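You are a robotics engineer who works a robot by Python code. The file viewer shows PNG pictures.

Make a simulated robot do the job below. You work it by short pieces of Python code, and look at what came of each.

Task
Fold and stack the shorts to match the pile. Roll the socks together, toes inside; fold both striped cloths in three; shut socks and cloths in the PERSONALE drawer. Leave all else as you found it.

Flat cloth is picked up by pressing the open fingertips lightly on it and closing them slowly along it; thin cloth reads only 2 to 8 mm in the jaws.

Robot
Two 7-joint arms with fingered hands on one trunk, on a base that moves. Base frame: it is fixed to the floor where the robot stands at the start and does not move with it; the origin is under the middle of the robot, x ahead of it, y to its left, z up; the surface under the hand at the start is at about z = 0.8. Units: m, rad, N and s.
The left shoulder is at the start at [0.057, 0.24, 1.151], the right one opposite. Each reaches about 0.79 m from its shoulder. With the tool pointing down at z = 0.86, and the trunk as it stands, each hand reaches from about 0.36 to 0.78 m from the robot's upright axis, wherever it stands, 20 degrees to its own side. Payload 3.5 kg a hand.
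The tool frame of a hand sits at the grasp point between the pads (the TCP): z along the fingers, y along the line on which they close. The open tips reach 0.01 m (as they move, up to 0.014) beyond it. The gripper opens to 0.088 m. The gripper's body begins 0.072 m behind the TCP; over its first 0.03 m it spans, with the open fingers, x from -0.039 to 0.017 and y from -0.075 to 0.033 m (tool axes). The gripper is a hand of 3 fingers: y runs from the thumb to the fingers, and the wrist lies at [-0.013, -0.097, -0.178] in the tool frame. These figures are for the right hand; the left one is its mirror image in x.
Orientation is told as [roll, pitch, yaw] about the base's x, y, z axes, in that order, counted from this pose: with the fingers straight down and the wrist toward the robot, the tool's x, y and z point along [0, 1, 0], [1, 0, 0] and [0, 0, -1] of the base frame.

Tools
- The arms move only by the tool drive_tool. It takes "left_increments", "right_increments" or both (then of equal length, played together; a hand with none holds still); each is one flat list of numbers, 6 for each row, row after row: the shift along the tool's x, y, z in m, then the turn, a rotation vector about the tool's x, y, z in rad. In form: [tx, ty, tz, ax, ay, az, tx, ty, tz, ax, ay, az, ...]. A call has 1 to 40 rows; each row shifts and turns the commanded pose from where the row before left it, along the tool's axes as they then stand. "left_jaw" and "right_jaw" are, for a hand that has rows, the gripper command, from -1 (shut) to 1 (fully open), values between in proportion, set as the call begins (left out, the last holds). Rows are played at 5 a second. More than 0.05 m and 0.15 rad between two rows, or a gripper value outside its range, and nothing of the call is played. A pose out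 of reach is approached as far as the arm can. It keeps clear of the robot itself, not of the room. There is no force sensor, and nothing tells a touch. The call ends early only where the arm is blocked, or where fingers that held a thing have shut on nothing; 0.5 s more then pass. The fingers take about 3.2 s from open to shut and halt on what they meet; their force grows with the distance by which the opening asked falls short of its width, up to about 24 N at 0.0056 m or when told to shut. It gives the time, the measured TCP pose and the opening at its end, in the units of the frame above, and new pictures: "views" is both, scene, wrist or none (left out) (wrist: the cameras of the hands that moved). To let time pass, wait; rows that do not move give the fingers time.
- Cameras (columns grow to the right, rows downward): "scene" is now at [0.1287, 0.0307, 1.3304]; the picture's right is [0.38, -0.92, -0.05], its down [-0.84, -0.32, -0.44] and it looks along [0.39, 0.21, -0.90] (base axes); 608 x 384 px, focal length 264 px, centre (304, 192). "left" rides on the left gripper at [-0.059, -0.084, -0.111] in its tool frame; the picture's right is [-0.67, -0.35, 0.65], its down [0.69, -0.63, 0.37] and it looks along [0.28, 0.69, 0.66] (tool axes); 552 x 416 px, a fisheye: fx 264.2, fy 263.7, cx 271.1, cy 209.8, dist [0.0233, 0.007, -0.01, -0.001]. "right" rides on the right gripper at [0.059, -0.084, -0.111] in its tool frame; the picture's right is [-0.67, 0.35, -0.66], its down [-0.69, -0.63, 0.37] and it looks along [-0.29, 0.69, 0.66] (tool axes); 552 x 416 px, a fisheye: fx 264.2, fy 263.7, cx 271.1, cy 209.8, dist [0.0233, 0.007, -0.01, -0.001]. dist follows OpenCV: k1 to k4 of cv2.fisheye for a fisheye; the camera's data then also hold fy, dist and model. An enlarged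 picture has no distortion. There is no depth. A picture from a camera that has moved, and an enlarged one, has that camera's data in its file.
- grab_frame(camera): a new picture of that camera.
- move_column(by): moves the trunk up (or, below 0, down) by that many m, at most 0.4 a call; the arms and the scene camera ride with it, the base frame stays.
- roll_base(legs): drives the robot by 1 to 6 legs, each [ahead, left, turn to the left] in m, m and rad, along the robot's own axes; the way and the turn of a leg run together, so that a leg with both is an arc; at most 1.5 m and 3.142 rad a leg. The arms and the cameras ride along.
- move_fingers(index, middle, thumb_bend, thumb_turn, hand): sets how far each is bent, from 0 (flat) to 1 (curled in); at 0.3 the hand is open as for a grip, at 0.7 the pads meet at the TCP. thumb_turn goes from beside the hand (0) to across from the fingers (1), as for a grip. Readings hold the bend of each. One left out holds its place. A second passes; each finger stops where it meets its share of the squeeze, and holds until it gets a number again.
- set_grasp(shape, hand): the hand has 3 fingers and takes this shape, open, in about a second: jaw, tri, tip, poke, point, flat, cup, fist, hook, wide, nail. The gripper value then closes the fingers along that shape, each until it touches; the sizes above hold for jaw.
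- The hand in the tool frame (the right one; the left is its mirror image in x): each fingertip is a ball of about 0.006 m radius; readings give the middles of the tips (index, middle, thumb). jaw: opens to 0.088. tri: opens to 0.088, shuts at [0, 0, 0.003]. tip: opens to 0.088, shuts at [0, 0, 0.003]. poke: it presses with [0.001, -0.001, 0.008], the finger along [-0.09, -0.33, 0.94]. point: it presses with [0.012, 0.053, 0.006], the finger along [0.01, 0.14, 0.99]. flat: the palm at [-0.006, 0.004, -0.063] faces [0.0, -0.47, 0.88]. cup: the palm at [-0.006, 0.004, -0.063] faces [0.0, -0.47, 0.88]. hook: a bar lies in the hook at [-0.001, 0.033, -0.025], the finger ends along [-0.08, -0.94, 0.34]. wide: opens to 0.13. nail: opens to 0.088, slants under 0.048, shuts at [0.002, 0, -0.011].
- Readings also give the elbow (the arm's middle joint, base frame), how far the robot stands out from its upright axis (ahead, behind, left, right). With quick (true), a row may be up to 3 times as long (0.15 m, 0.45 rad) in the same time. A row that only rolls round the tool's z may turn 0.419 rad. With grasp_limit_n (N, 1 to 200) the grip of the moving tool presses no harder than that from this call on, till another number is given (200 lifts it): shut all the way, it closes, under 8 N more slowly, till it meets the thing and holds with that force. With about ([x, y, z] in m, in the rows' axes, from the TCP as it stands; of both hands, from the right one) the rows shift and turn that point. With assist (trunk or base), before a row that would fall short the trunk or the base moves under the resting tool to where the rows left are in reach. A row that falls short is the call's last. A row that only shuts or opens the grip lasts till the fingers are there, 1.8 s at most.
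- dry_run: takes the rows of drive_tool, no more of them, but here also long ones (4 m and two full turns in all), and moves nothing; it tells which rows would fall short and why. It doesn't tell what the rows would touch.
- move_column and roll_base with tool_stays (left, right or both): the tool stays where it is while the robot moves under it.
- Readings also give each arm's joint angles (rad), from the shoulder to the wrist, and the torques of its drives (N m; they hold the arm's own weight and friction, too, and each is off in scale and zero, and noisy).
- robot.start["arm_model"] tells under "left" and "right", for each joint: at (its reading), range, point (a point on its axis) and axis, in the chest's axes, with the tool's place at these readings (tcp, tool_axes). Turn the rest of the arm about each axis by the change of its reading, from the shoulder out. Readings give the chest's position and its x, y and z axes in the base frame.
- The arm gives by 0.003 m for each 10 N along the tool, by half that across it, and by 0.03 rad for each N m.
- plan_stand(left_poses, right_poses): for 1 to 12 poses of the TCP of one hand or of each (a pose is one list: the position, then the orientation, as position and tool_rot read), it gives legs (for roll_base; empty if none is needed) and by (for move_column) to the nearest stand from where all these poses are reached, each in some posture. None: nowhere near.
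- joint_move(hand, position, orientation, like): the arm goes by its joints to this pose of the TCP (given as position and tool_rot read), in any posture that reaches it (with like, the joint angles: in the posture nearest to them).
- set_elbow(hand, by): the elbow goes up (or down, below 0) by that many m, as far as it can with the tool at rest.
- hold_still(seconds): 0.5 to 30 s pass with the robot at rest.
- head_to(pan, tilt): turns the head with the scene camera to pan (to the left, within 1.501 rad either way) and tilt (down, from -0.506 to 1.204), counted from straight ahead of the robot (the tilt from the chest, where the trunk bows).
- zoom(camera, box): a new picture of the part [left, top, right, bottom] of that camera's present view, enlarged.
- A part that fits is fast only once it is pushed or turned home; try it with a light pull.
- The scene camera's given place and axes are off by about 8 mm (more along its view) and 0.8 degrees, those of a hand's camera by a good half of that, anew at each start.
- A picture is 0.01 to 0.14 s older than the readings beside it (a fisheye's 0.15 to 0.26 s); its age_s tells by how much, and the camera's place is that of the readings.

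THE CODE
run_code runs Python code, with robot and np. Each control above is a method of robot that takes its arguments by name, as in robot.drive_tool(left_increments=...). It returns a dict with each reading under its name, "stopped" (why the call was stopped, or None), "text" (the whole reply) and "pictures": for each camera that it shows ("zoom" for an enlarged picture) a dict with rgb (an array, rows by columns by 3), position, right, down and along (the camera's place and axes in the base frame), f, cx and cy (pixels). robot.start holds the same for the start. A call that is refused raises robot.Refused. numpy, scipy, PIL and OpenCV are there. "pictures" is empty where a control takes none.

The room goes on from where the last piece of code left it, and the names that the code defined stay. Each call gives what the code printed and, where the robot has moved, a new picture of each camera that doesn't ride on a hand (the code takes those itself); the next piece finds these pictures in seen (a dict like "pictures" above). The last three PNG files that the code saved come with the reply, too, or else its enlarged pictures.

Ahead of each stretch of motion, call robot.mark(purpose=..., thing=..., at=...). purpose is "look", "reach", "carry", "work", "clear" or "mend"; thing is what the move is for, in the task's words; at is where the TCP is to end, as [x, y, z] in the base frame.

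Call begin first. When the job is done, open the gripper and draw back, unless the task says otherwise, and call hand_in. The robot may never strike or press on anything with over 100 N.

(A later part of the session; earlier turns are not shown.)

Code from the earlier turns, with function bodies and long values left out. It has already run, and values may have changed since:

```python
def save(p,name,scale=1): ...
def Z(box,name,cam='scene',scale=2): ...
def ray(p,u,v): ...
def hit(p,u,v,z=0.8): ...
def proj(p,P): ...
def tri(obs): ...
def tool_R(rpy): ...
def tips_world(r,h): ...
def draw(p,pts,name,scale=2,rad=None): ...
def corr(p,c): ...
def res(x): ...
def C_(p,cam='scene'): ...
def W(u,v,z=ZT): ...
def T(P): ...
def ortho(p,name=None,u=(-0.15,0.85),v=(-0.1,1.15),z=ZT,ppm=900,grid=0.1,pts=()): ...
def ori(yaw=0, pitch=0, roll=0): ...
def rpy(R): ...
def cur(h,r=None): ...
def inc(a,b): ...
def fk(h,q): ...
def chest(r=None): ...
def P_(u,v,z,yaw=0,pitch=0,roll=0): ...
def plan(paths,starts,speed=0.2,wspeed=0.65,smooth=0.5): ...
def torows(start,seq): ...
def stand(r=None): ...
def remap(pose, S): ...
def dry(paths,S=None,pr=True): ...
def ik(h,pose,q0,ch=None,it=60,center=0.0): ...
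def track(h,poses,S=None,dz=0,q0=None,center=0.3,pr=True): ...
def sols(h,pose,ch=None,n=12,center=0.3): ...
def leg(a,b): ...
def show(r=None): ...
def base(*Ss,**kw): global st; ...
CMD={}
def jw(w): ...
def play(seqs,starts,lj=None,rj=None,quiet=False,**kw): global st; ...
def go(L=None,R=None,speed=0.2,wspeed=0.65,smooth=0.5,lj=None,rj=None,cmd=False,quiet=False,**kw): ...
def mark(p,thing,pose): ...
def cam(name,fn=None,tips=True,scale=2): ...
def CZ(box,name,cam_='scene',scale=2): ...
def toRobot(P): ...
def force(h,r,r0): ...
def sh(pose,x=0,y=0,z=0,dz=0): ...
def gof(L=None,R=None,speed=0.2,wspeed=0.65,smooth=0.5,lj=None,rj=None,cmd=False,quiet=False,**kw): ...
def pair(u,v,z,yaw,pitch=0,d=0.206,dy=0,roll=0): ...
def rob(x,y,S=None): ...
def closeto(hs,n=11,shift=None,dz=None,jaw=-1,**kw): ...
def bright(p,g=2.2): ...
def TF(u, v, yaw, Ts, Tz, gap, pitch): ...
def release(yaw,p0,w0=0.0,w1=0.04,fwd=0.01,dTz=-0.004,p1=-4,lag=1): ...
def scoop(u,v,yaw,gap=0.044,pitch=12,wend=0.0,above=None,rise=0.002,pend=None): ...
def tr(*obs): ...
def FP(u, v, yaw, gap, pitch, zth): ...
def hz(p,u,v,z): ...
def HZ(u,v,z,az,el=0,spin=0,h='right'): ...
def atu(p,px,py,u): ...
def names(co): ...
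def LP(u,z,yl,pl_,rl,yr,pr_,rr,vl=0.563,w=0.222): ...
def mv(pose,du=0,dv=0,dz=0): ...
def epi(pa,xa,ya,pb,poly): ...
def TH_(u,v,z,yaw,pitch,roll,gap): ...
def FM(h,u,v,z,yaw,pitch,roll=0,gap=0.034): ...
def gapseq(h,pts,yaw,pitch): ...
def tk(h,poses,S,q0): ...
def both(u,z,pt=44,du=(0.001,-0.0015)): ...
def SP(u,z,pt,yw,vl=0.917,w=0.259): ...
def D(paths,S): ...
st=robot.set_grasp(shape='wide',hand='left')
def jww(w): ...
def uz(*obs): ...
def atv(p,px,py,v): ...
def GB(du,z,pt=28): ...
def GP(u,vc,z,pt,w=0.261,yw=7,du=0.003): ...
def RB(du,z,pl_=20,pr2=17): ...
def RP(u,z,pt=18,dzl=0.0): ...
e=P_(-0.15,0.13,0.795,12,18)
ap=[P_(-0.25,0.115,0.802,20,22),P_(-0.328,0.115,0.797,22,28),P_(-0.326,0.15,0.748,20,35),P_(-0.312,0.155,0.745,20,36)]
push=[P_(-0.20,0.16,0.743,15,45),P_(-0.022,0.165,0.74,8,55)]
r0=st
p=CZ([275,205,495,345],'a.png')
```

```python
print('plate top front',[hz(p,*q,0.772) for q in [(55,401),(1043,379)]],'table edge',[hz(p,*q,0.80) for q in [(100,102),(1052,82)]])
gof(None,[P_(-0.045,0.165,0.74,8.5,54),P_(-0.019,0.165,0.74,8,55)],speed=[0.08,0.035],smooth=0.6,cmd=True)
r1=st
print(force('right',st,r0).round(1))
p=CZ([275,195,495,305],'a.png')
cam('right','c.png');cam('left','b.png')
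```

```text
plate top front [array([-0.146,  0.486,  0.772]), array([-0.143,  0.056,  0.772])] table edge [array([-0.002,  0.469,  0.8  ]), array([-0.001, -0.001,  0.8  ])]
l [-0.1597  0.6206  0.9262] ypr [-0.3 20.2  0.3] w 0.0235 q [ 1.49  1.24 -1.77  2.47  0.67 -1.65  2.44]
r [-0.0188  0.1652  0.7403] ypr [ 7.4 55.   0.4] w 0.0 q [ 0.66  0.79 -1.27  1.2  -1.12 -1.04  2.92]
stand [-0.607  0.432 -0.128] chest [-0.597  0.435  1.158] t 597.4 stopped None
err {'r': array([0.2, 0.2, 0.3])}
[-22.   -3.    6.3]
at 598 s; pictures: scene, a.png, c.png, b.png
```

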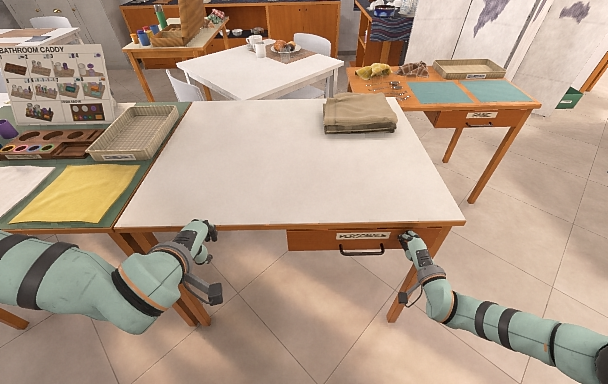

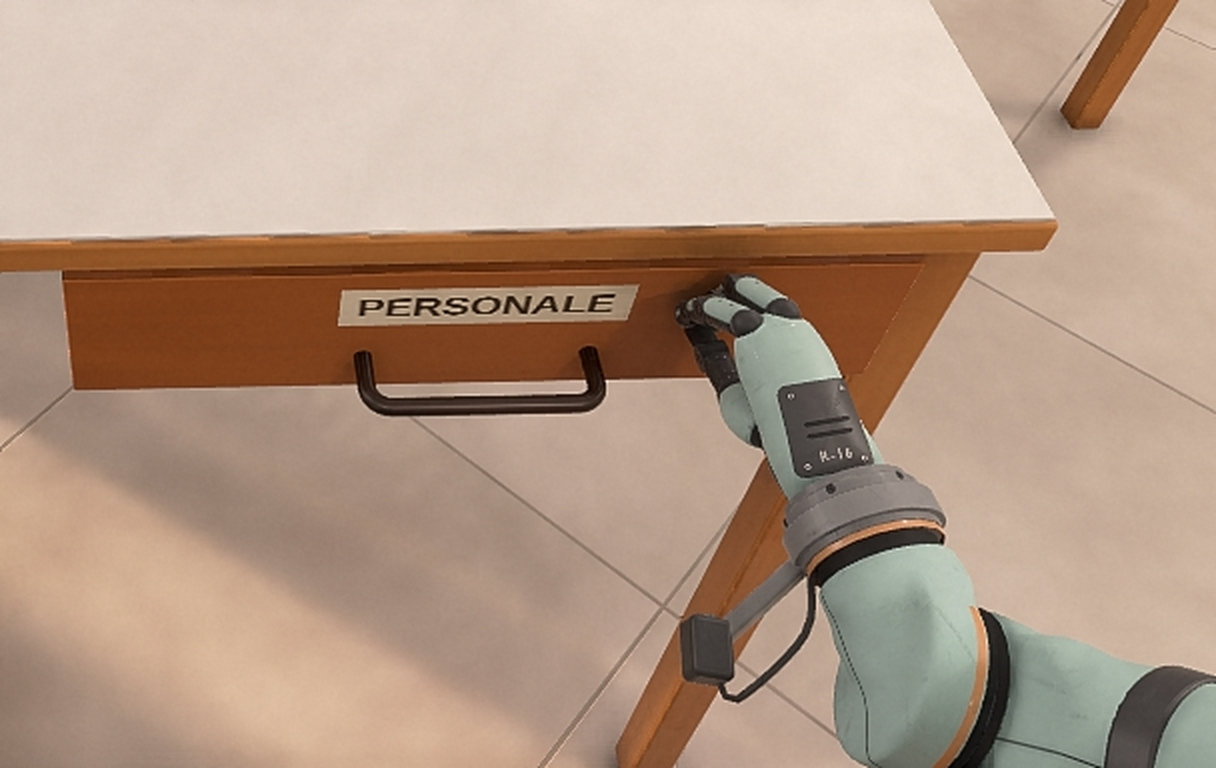

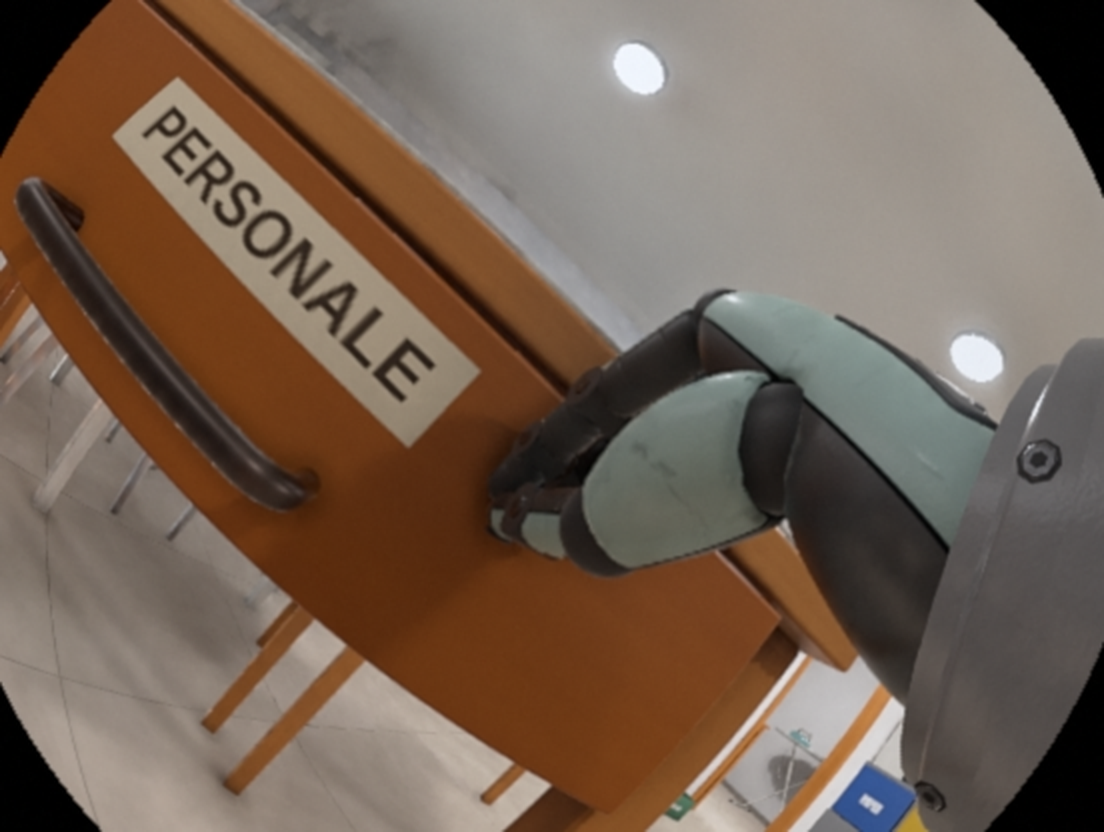

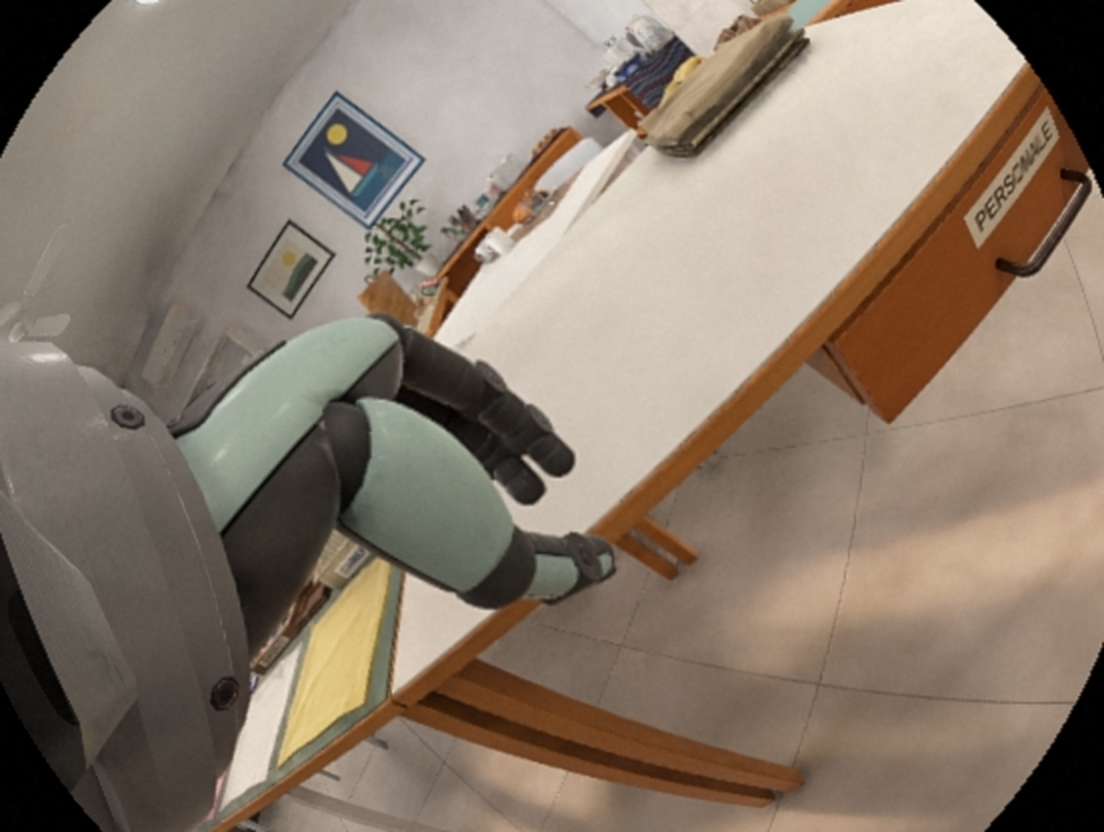

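```python
print('plate top front',[hz(p,*q,0.772) for q in [(64,280),(922,263)]],'table edge',[hz(p,*q,0.80) for q in [(64,238),(1056,219)]],'lower',[hz(p,*q,0.776) for q in [(64,271),(1043,250)]])
print('bar',hz(p,480,406,0.703))
gof(None,[mv(CMD['right'],0.006,0,0)],speed=0.015,smooth=0.2,cmd=True)
r2=st
print(force('right',st,r1).round(1),[T(x).round(4) for x in tips_world(st,'right')])
p=CZ([275,195,495,305],'a.png')
cam('right','c.png');cam('left','b.png')
```

```text
plate top front [array([-0.005,  0.486,  0.772]), array([-0.004,  0.056,  0.772])] table edge [array([-0.001,  0.485,  0.8  ]), array([-0.   , -0.001,  0.8  ])] lower [array([-0.003,  0.486,  0.776]), array([-0.   , -0.004,  0.776])]
bar [-0.038  0.274  0.703]
l [-0.1598  0.6204  0.9262] ypr [-0.3 20.2  0.3] w 0.0235 q [ 1.49  1.24 -1.77  2.46  0.67 -1.65  2.44]
r [-0.0132  0.1651  0.7406] ypr [ 7.4 55.   0.4] w 0.0 q [ 0.67  0.78 -1.27  1.18 -1.13 -1.03  2.93]
stand [-0.607  0.432 -0.128] chest [-0.597  0.434  1.158] t 598.5 stopped None
err {'r': array([-0.2,  0.1,  0.6])}
[ 1.8 -0.5 -1.2] [array([-0.0098,  0.1708,  0.7426]), array([-0.01  ,  0.157 ,  0.7399]), array([-0.0135,  0.1647,  0.7366])]
at 599 s; pictures: scene, a.png, c.png, b.png
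```

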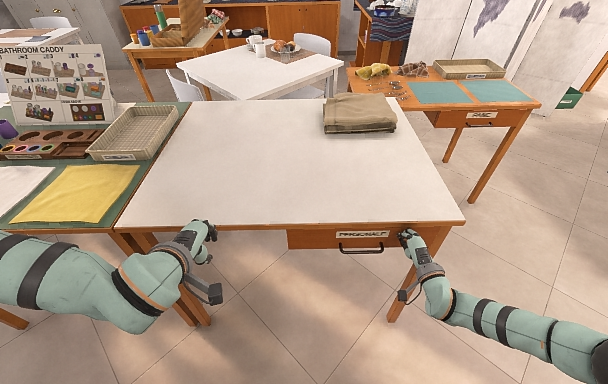

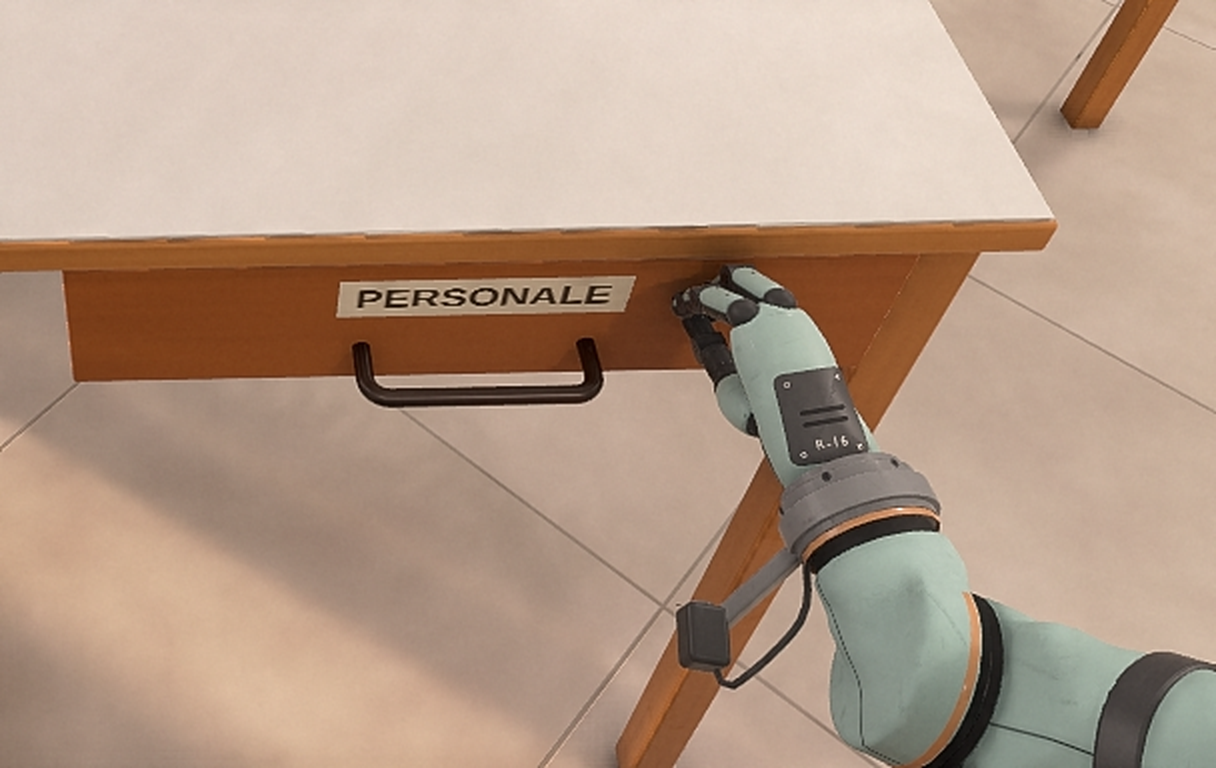

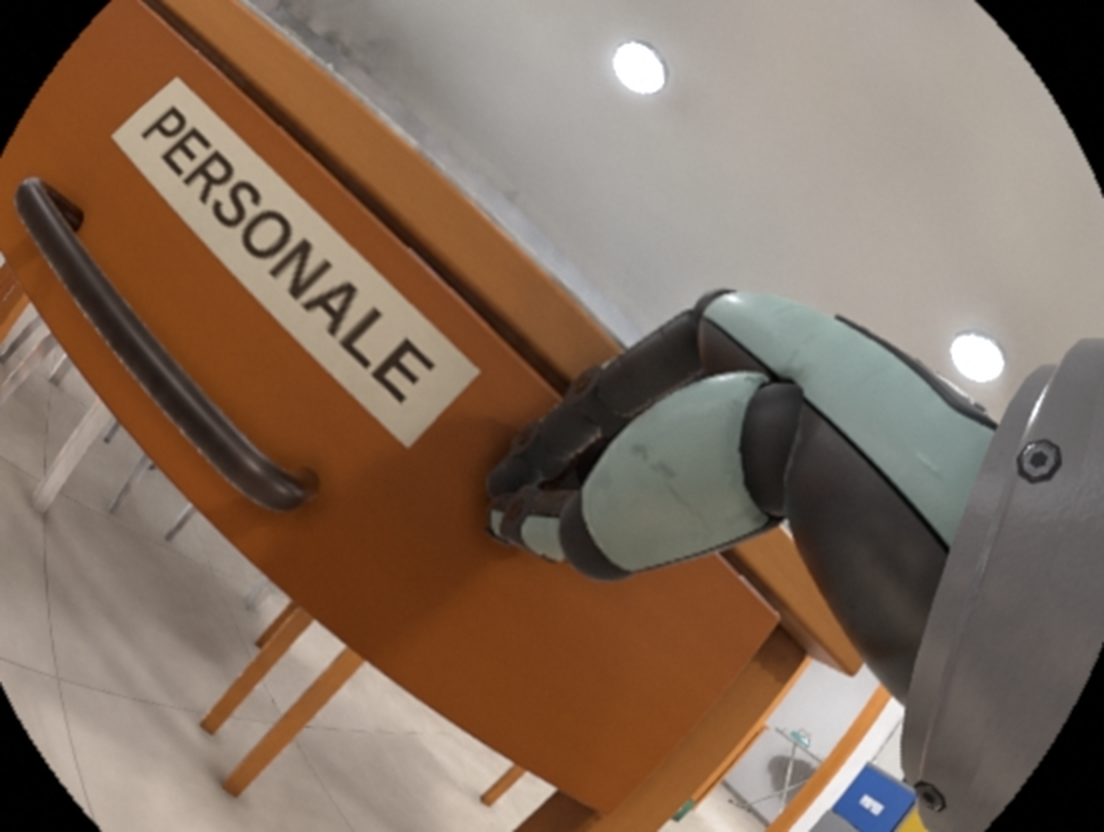

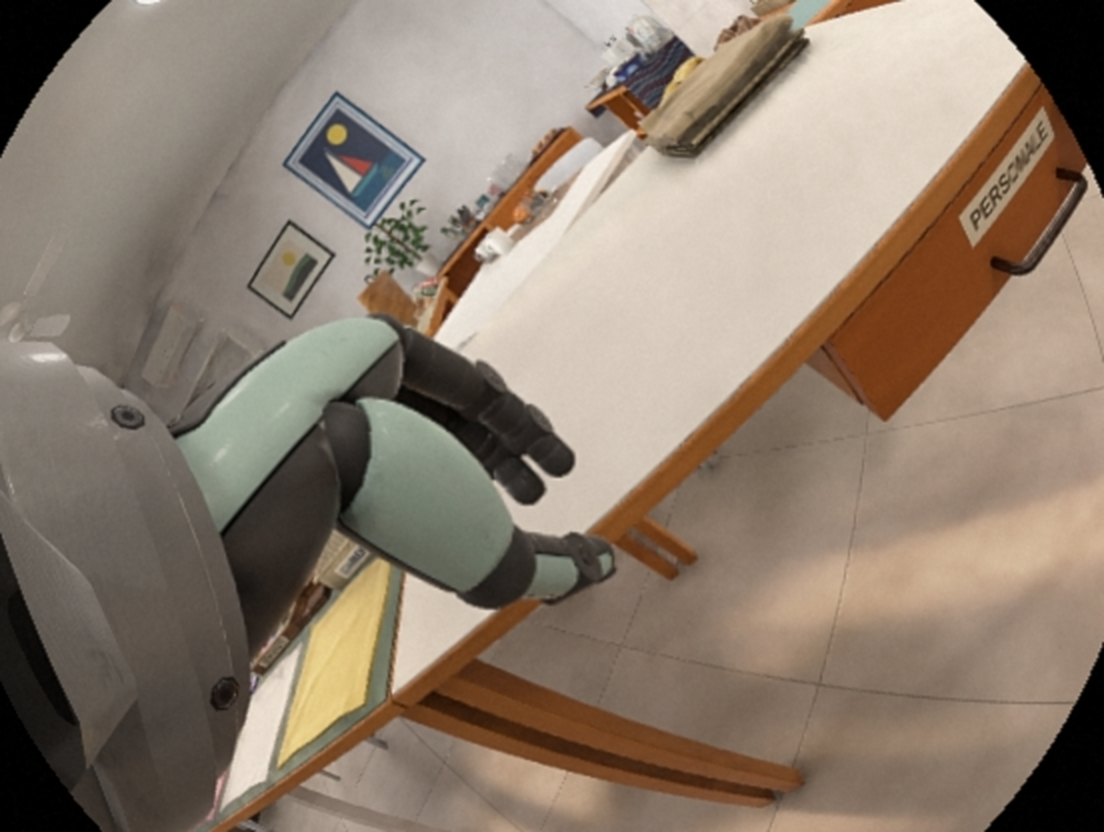

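```python
print('bar',hz(p,478,397,0.703))
a0=p['rgb'].astype(float)
gof(None,[mv(CMD['right'],0.0025,0,0)],speed=0.012,smooth=0.2,cmd=True)
print(force('right',st,r2).round(1),[T(x).round(4) for x in tips_world(st,'right')])
p=CZ([275,195,495,305],'a.png')
cam('right','c.png')
```

```text
bar [-0.033  0.274  0.703]
l [-0.1602  0.6206  0.9263] ypr [-0.3 20.2  0.3] w 0.0235 q [ 1.49  1.24 -1.77  2.46  0.67 -1.65  2.44]
r [-0.0117  0.165   0.7407] ypr [ 7.5 55.1  0.3] w 0.0 q [ 0.68  0.78 -1.27  1.17 -1.13 -1.03  2.93]
stand [-0.607  0.432 -0.128] chest [-0.598  0.435  1.158] t 599.4 stopped None
err {'r': array([-1.2, -0. ,  0.7])}
[-6.3 -0.6  2.6] [array([-0.0082,  0.1707,  0.7427]), array([-0.0084,  0.1569,  0.74  ]), array([-0.012 ,  0.1646,  0.7367])]
at 599 s; pictures: scene, a.png, c.png
```

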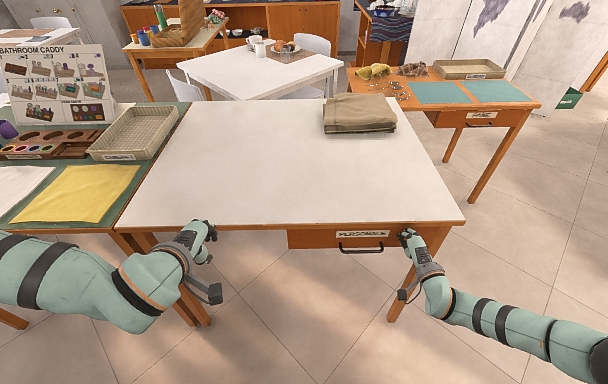

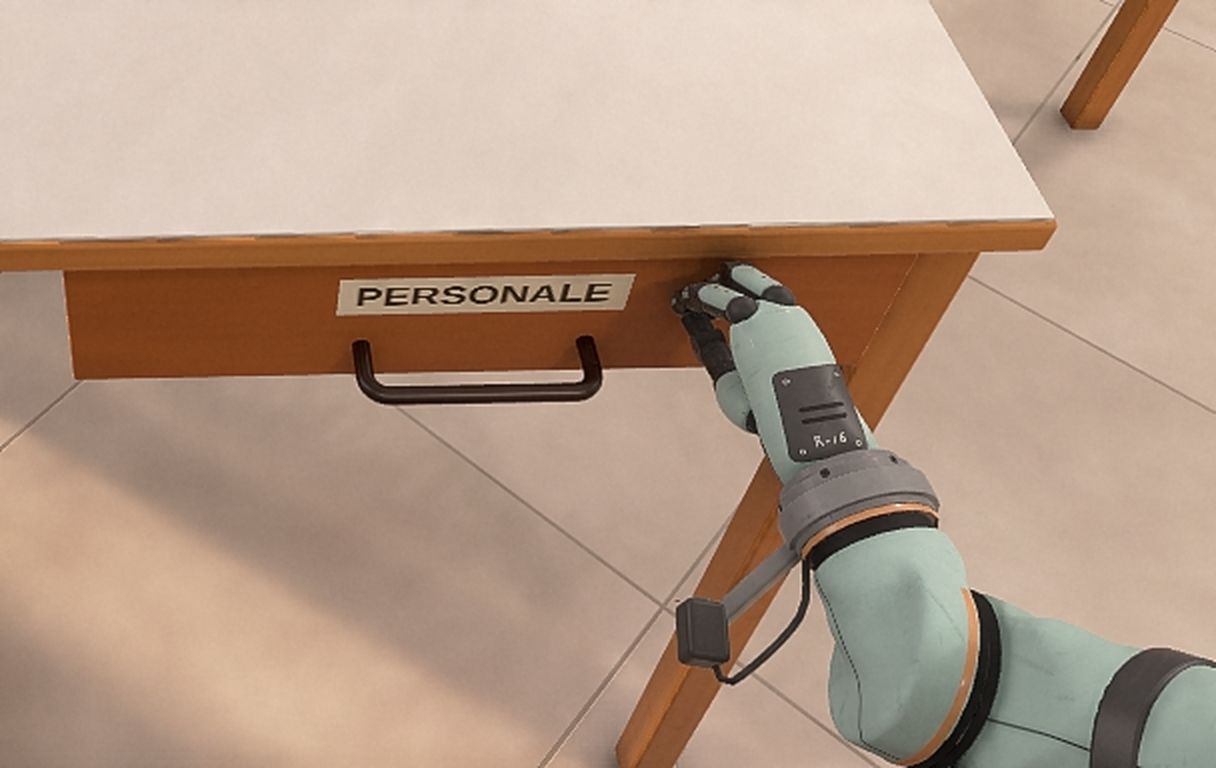

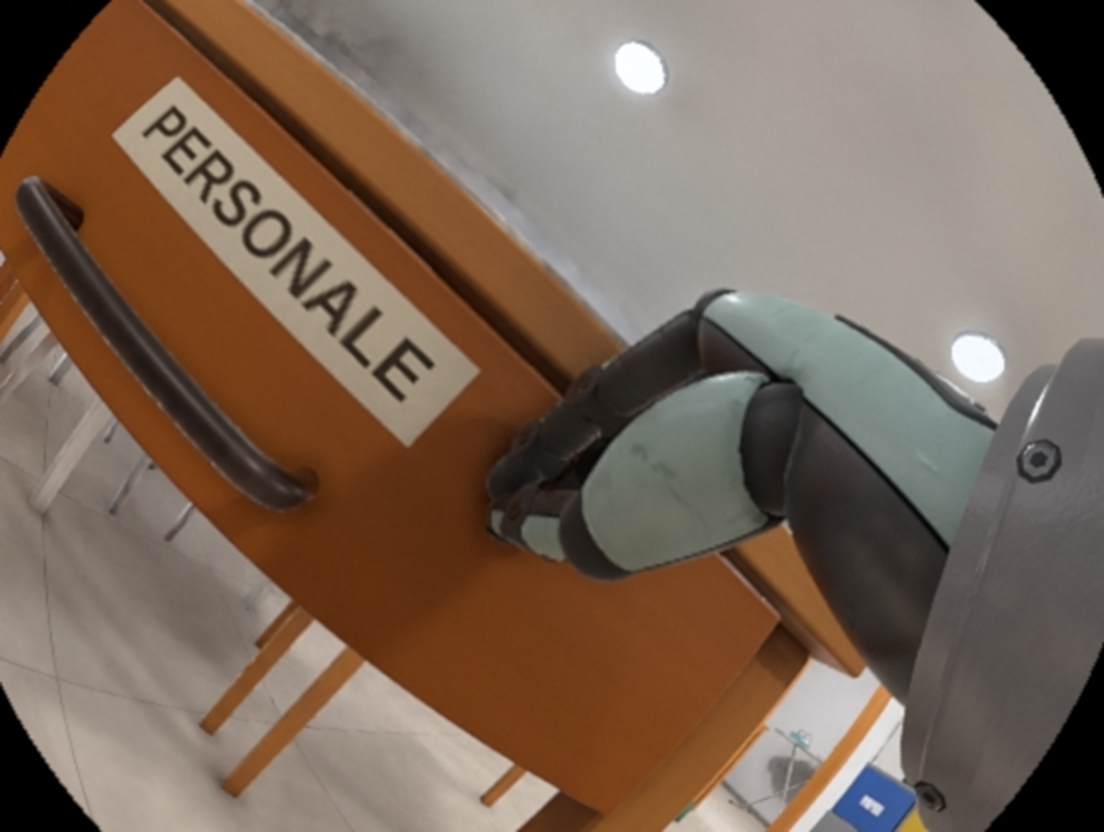

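```python
e=P_(-0.19,0.14,0.86,8,35)
mark('clear','PERSONALE drawer',e)
gof([P_(-0.16,0.625,0.925,0,20),P_(-0.165,0.64,0.925,0,20)],[P_(-0.09,0.16,0.755,8,52),e],speed=0.13,lj=1,rj=1)
cam('scene','a.png')
p1=CZ([305,80,415,150],'b.png')
p2=CZ([275,195,495,305],'c.png')
```

```text
l [-0.1643  0.6394  0.9251] ypr [-0.1 19.7 -0.2] w 0.1294 q [ 1.48  1.32 -1.78  2.48  0.61 -1.56  2.4 ]
r [-0.1884  0.1397  0.8596] ypr [ 8.  34.8  0.1] w 0.0826 q [ 0.5   1.51 -1.21  2.32 -0.43 -1.08  2.34]
stand [-0.607  0.432 -0.128] chest [-0.597  0.434  1.157] t 602.1 stopped None
err {'l': array([ 0.7, -0.6,  0.1]), 'r': array([ 1.6, -0.3, -0.4])}
at 602 s; pictures: scene, a.png, b.png, c.png
```

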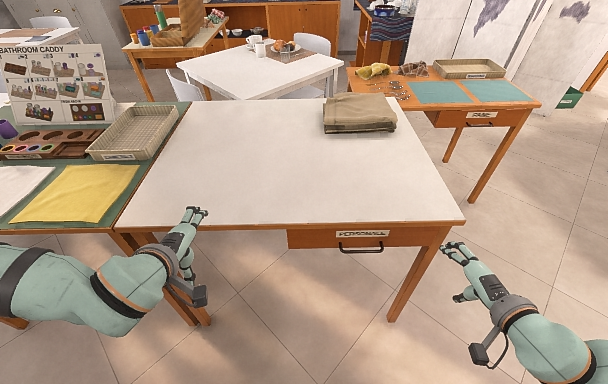

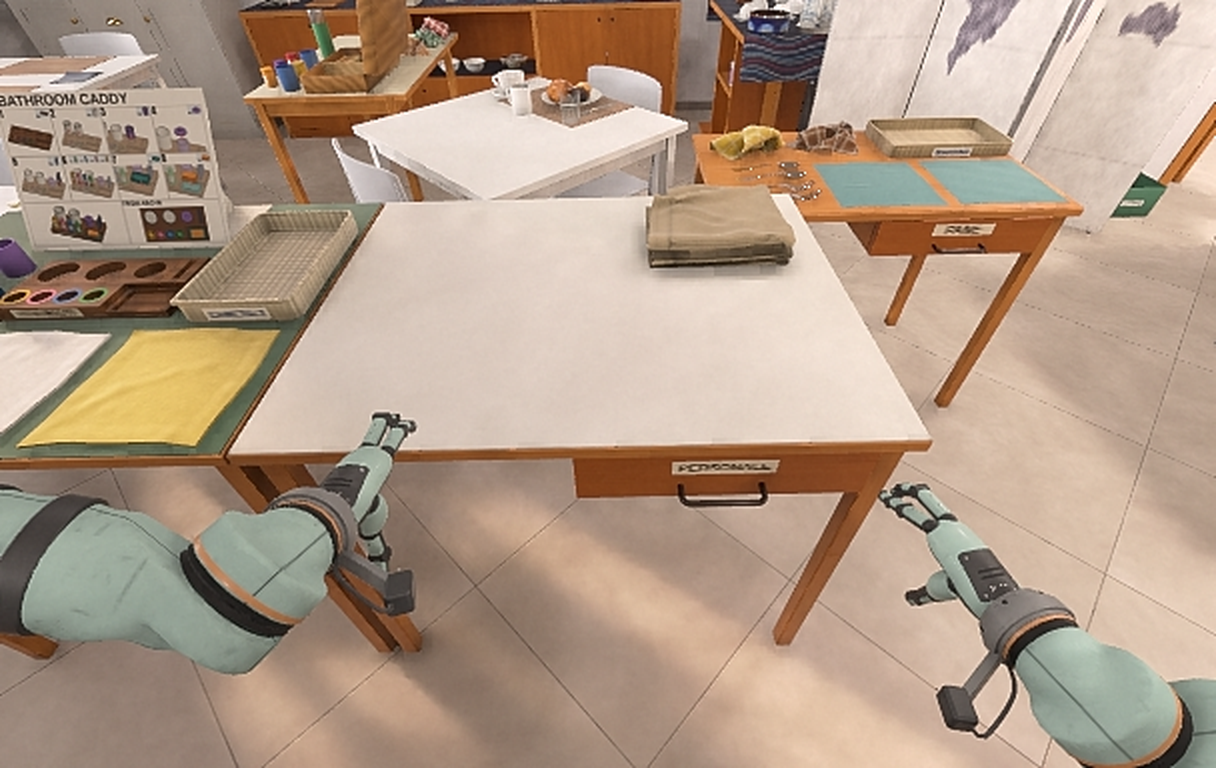

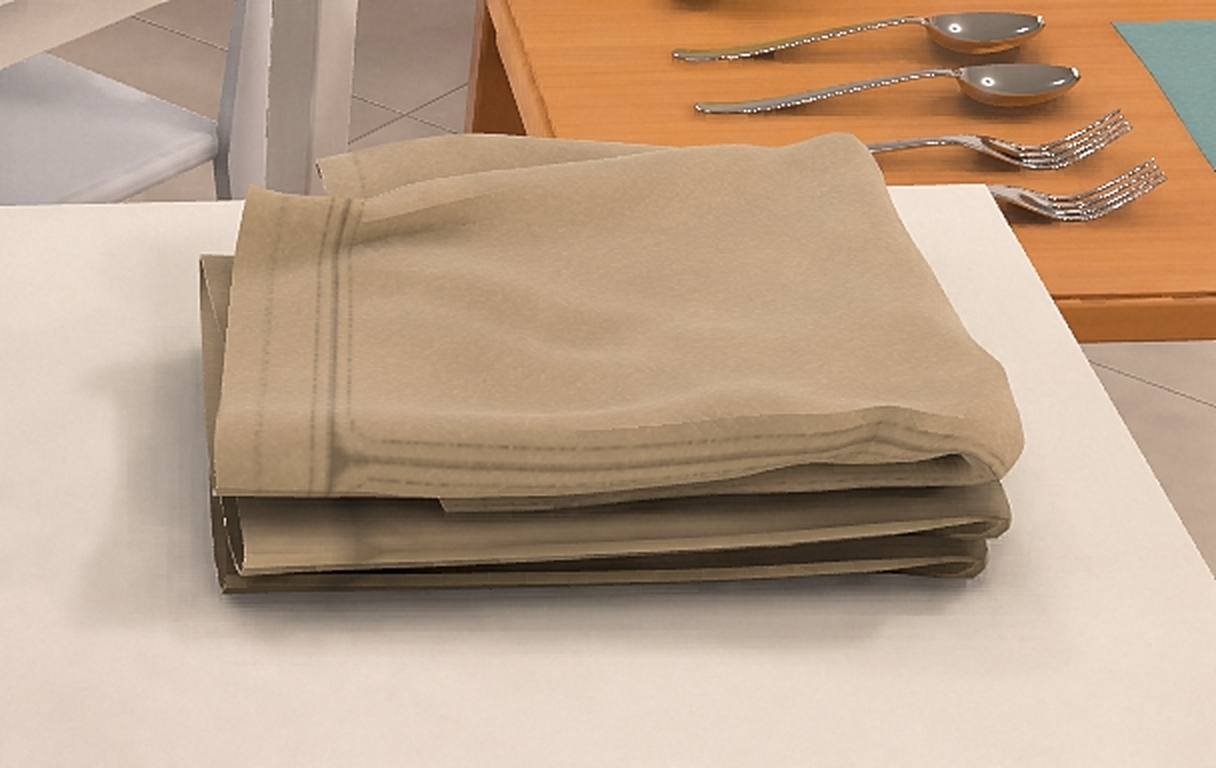

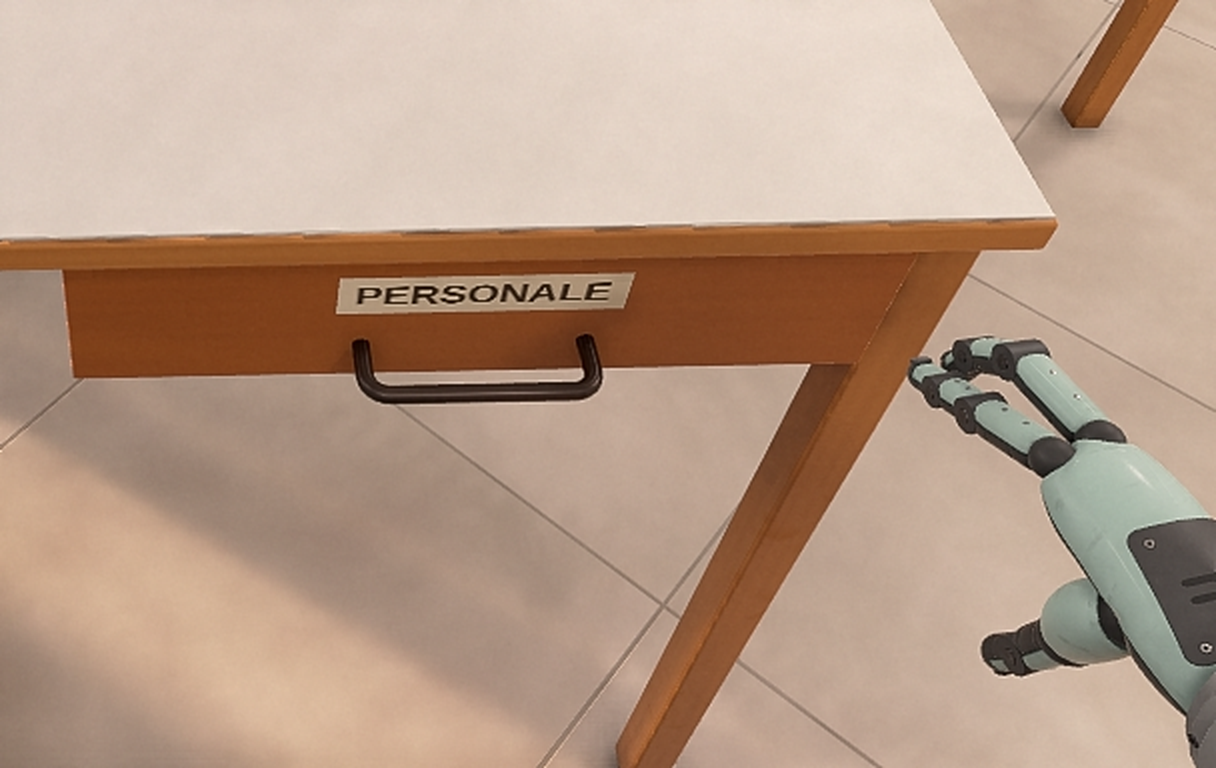

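Request:
hand_in()

```text
Handed in.
```

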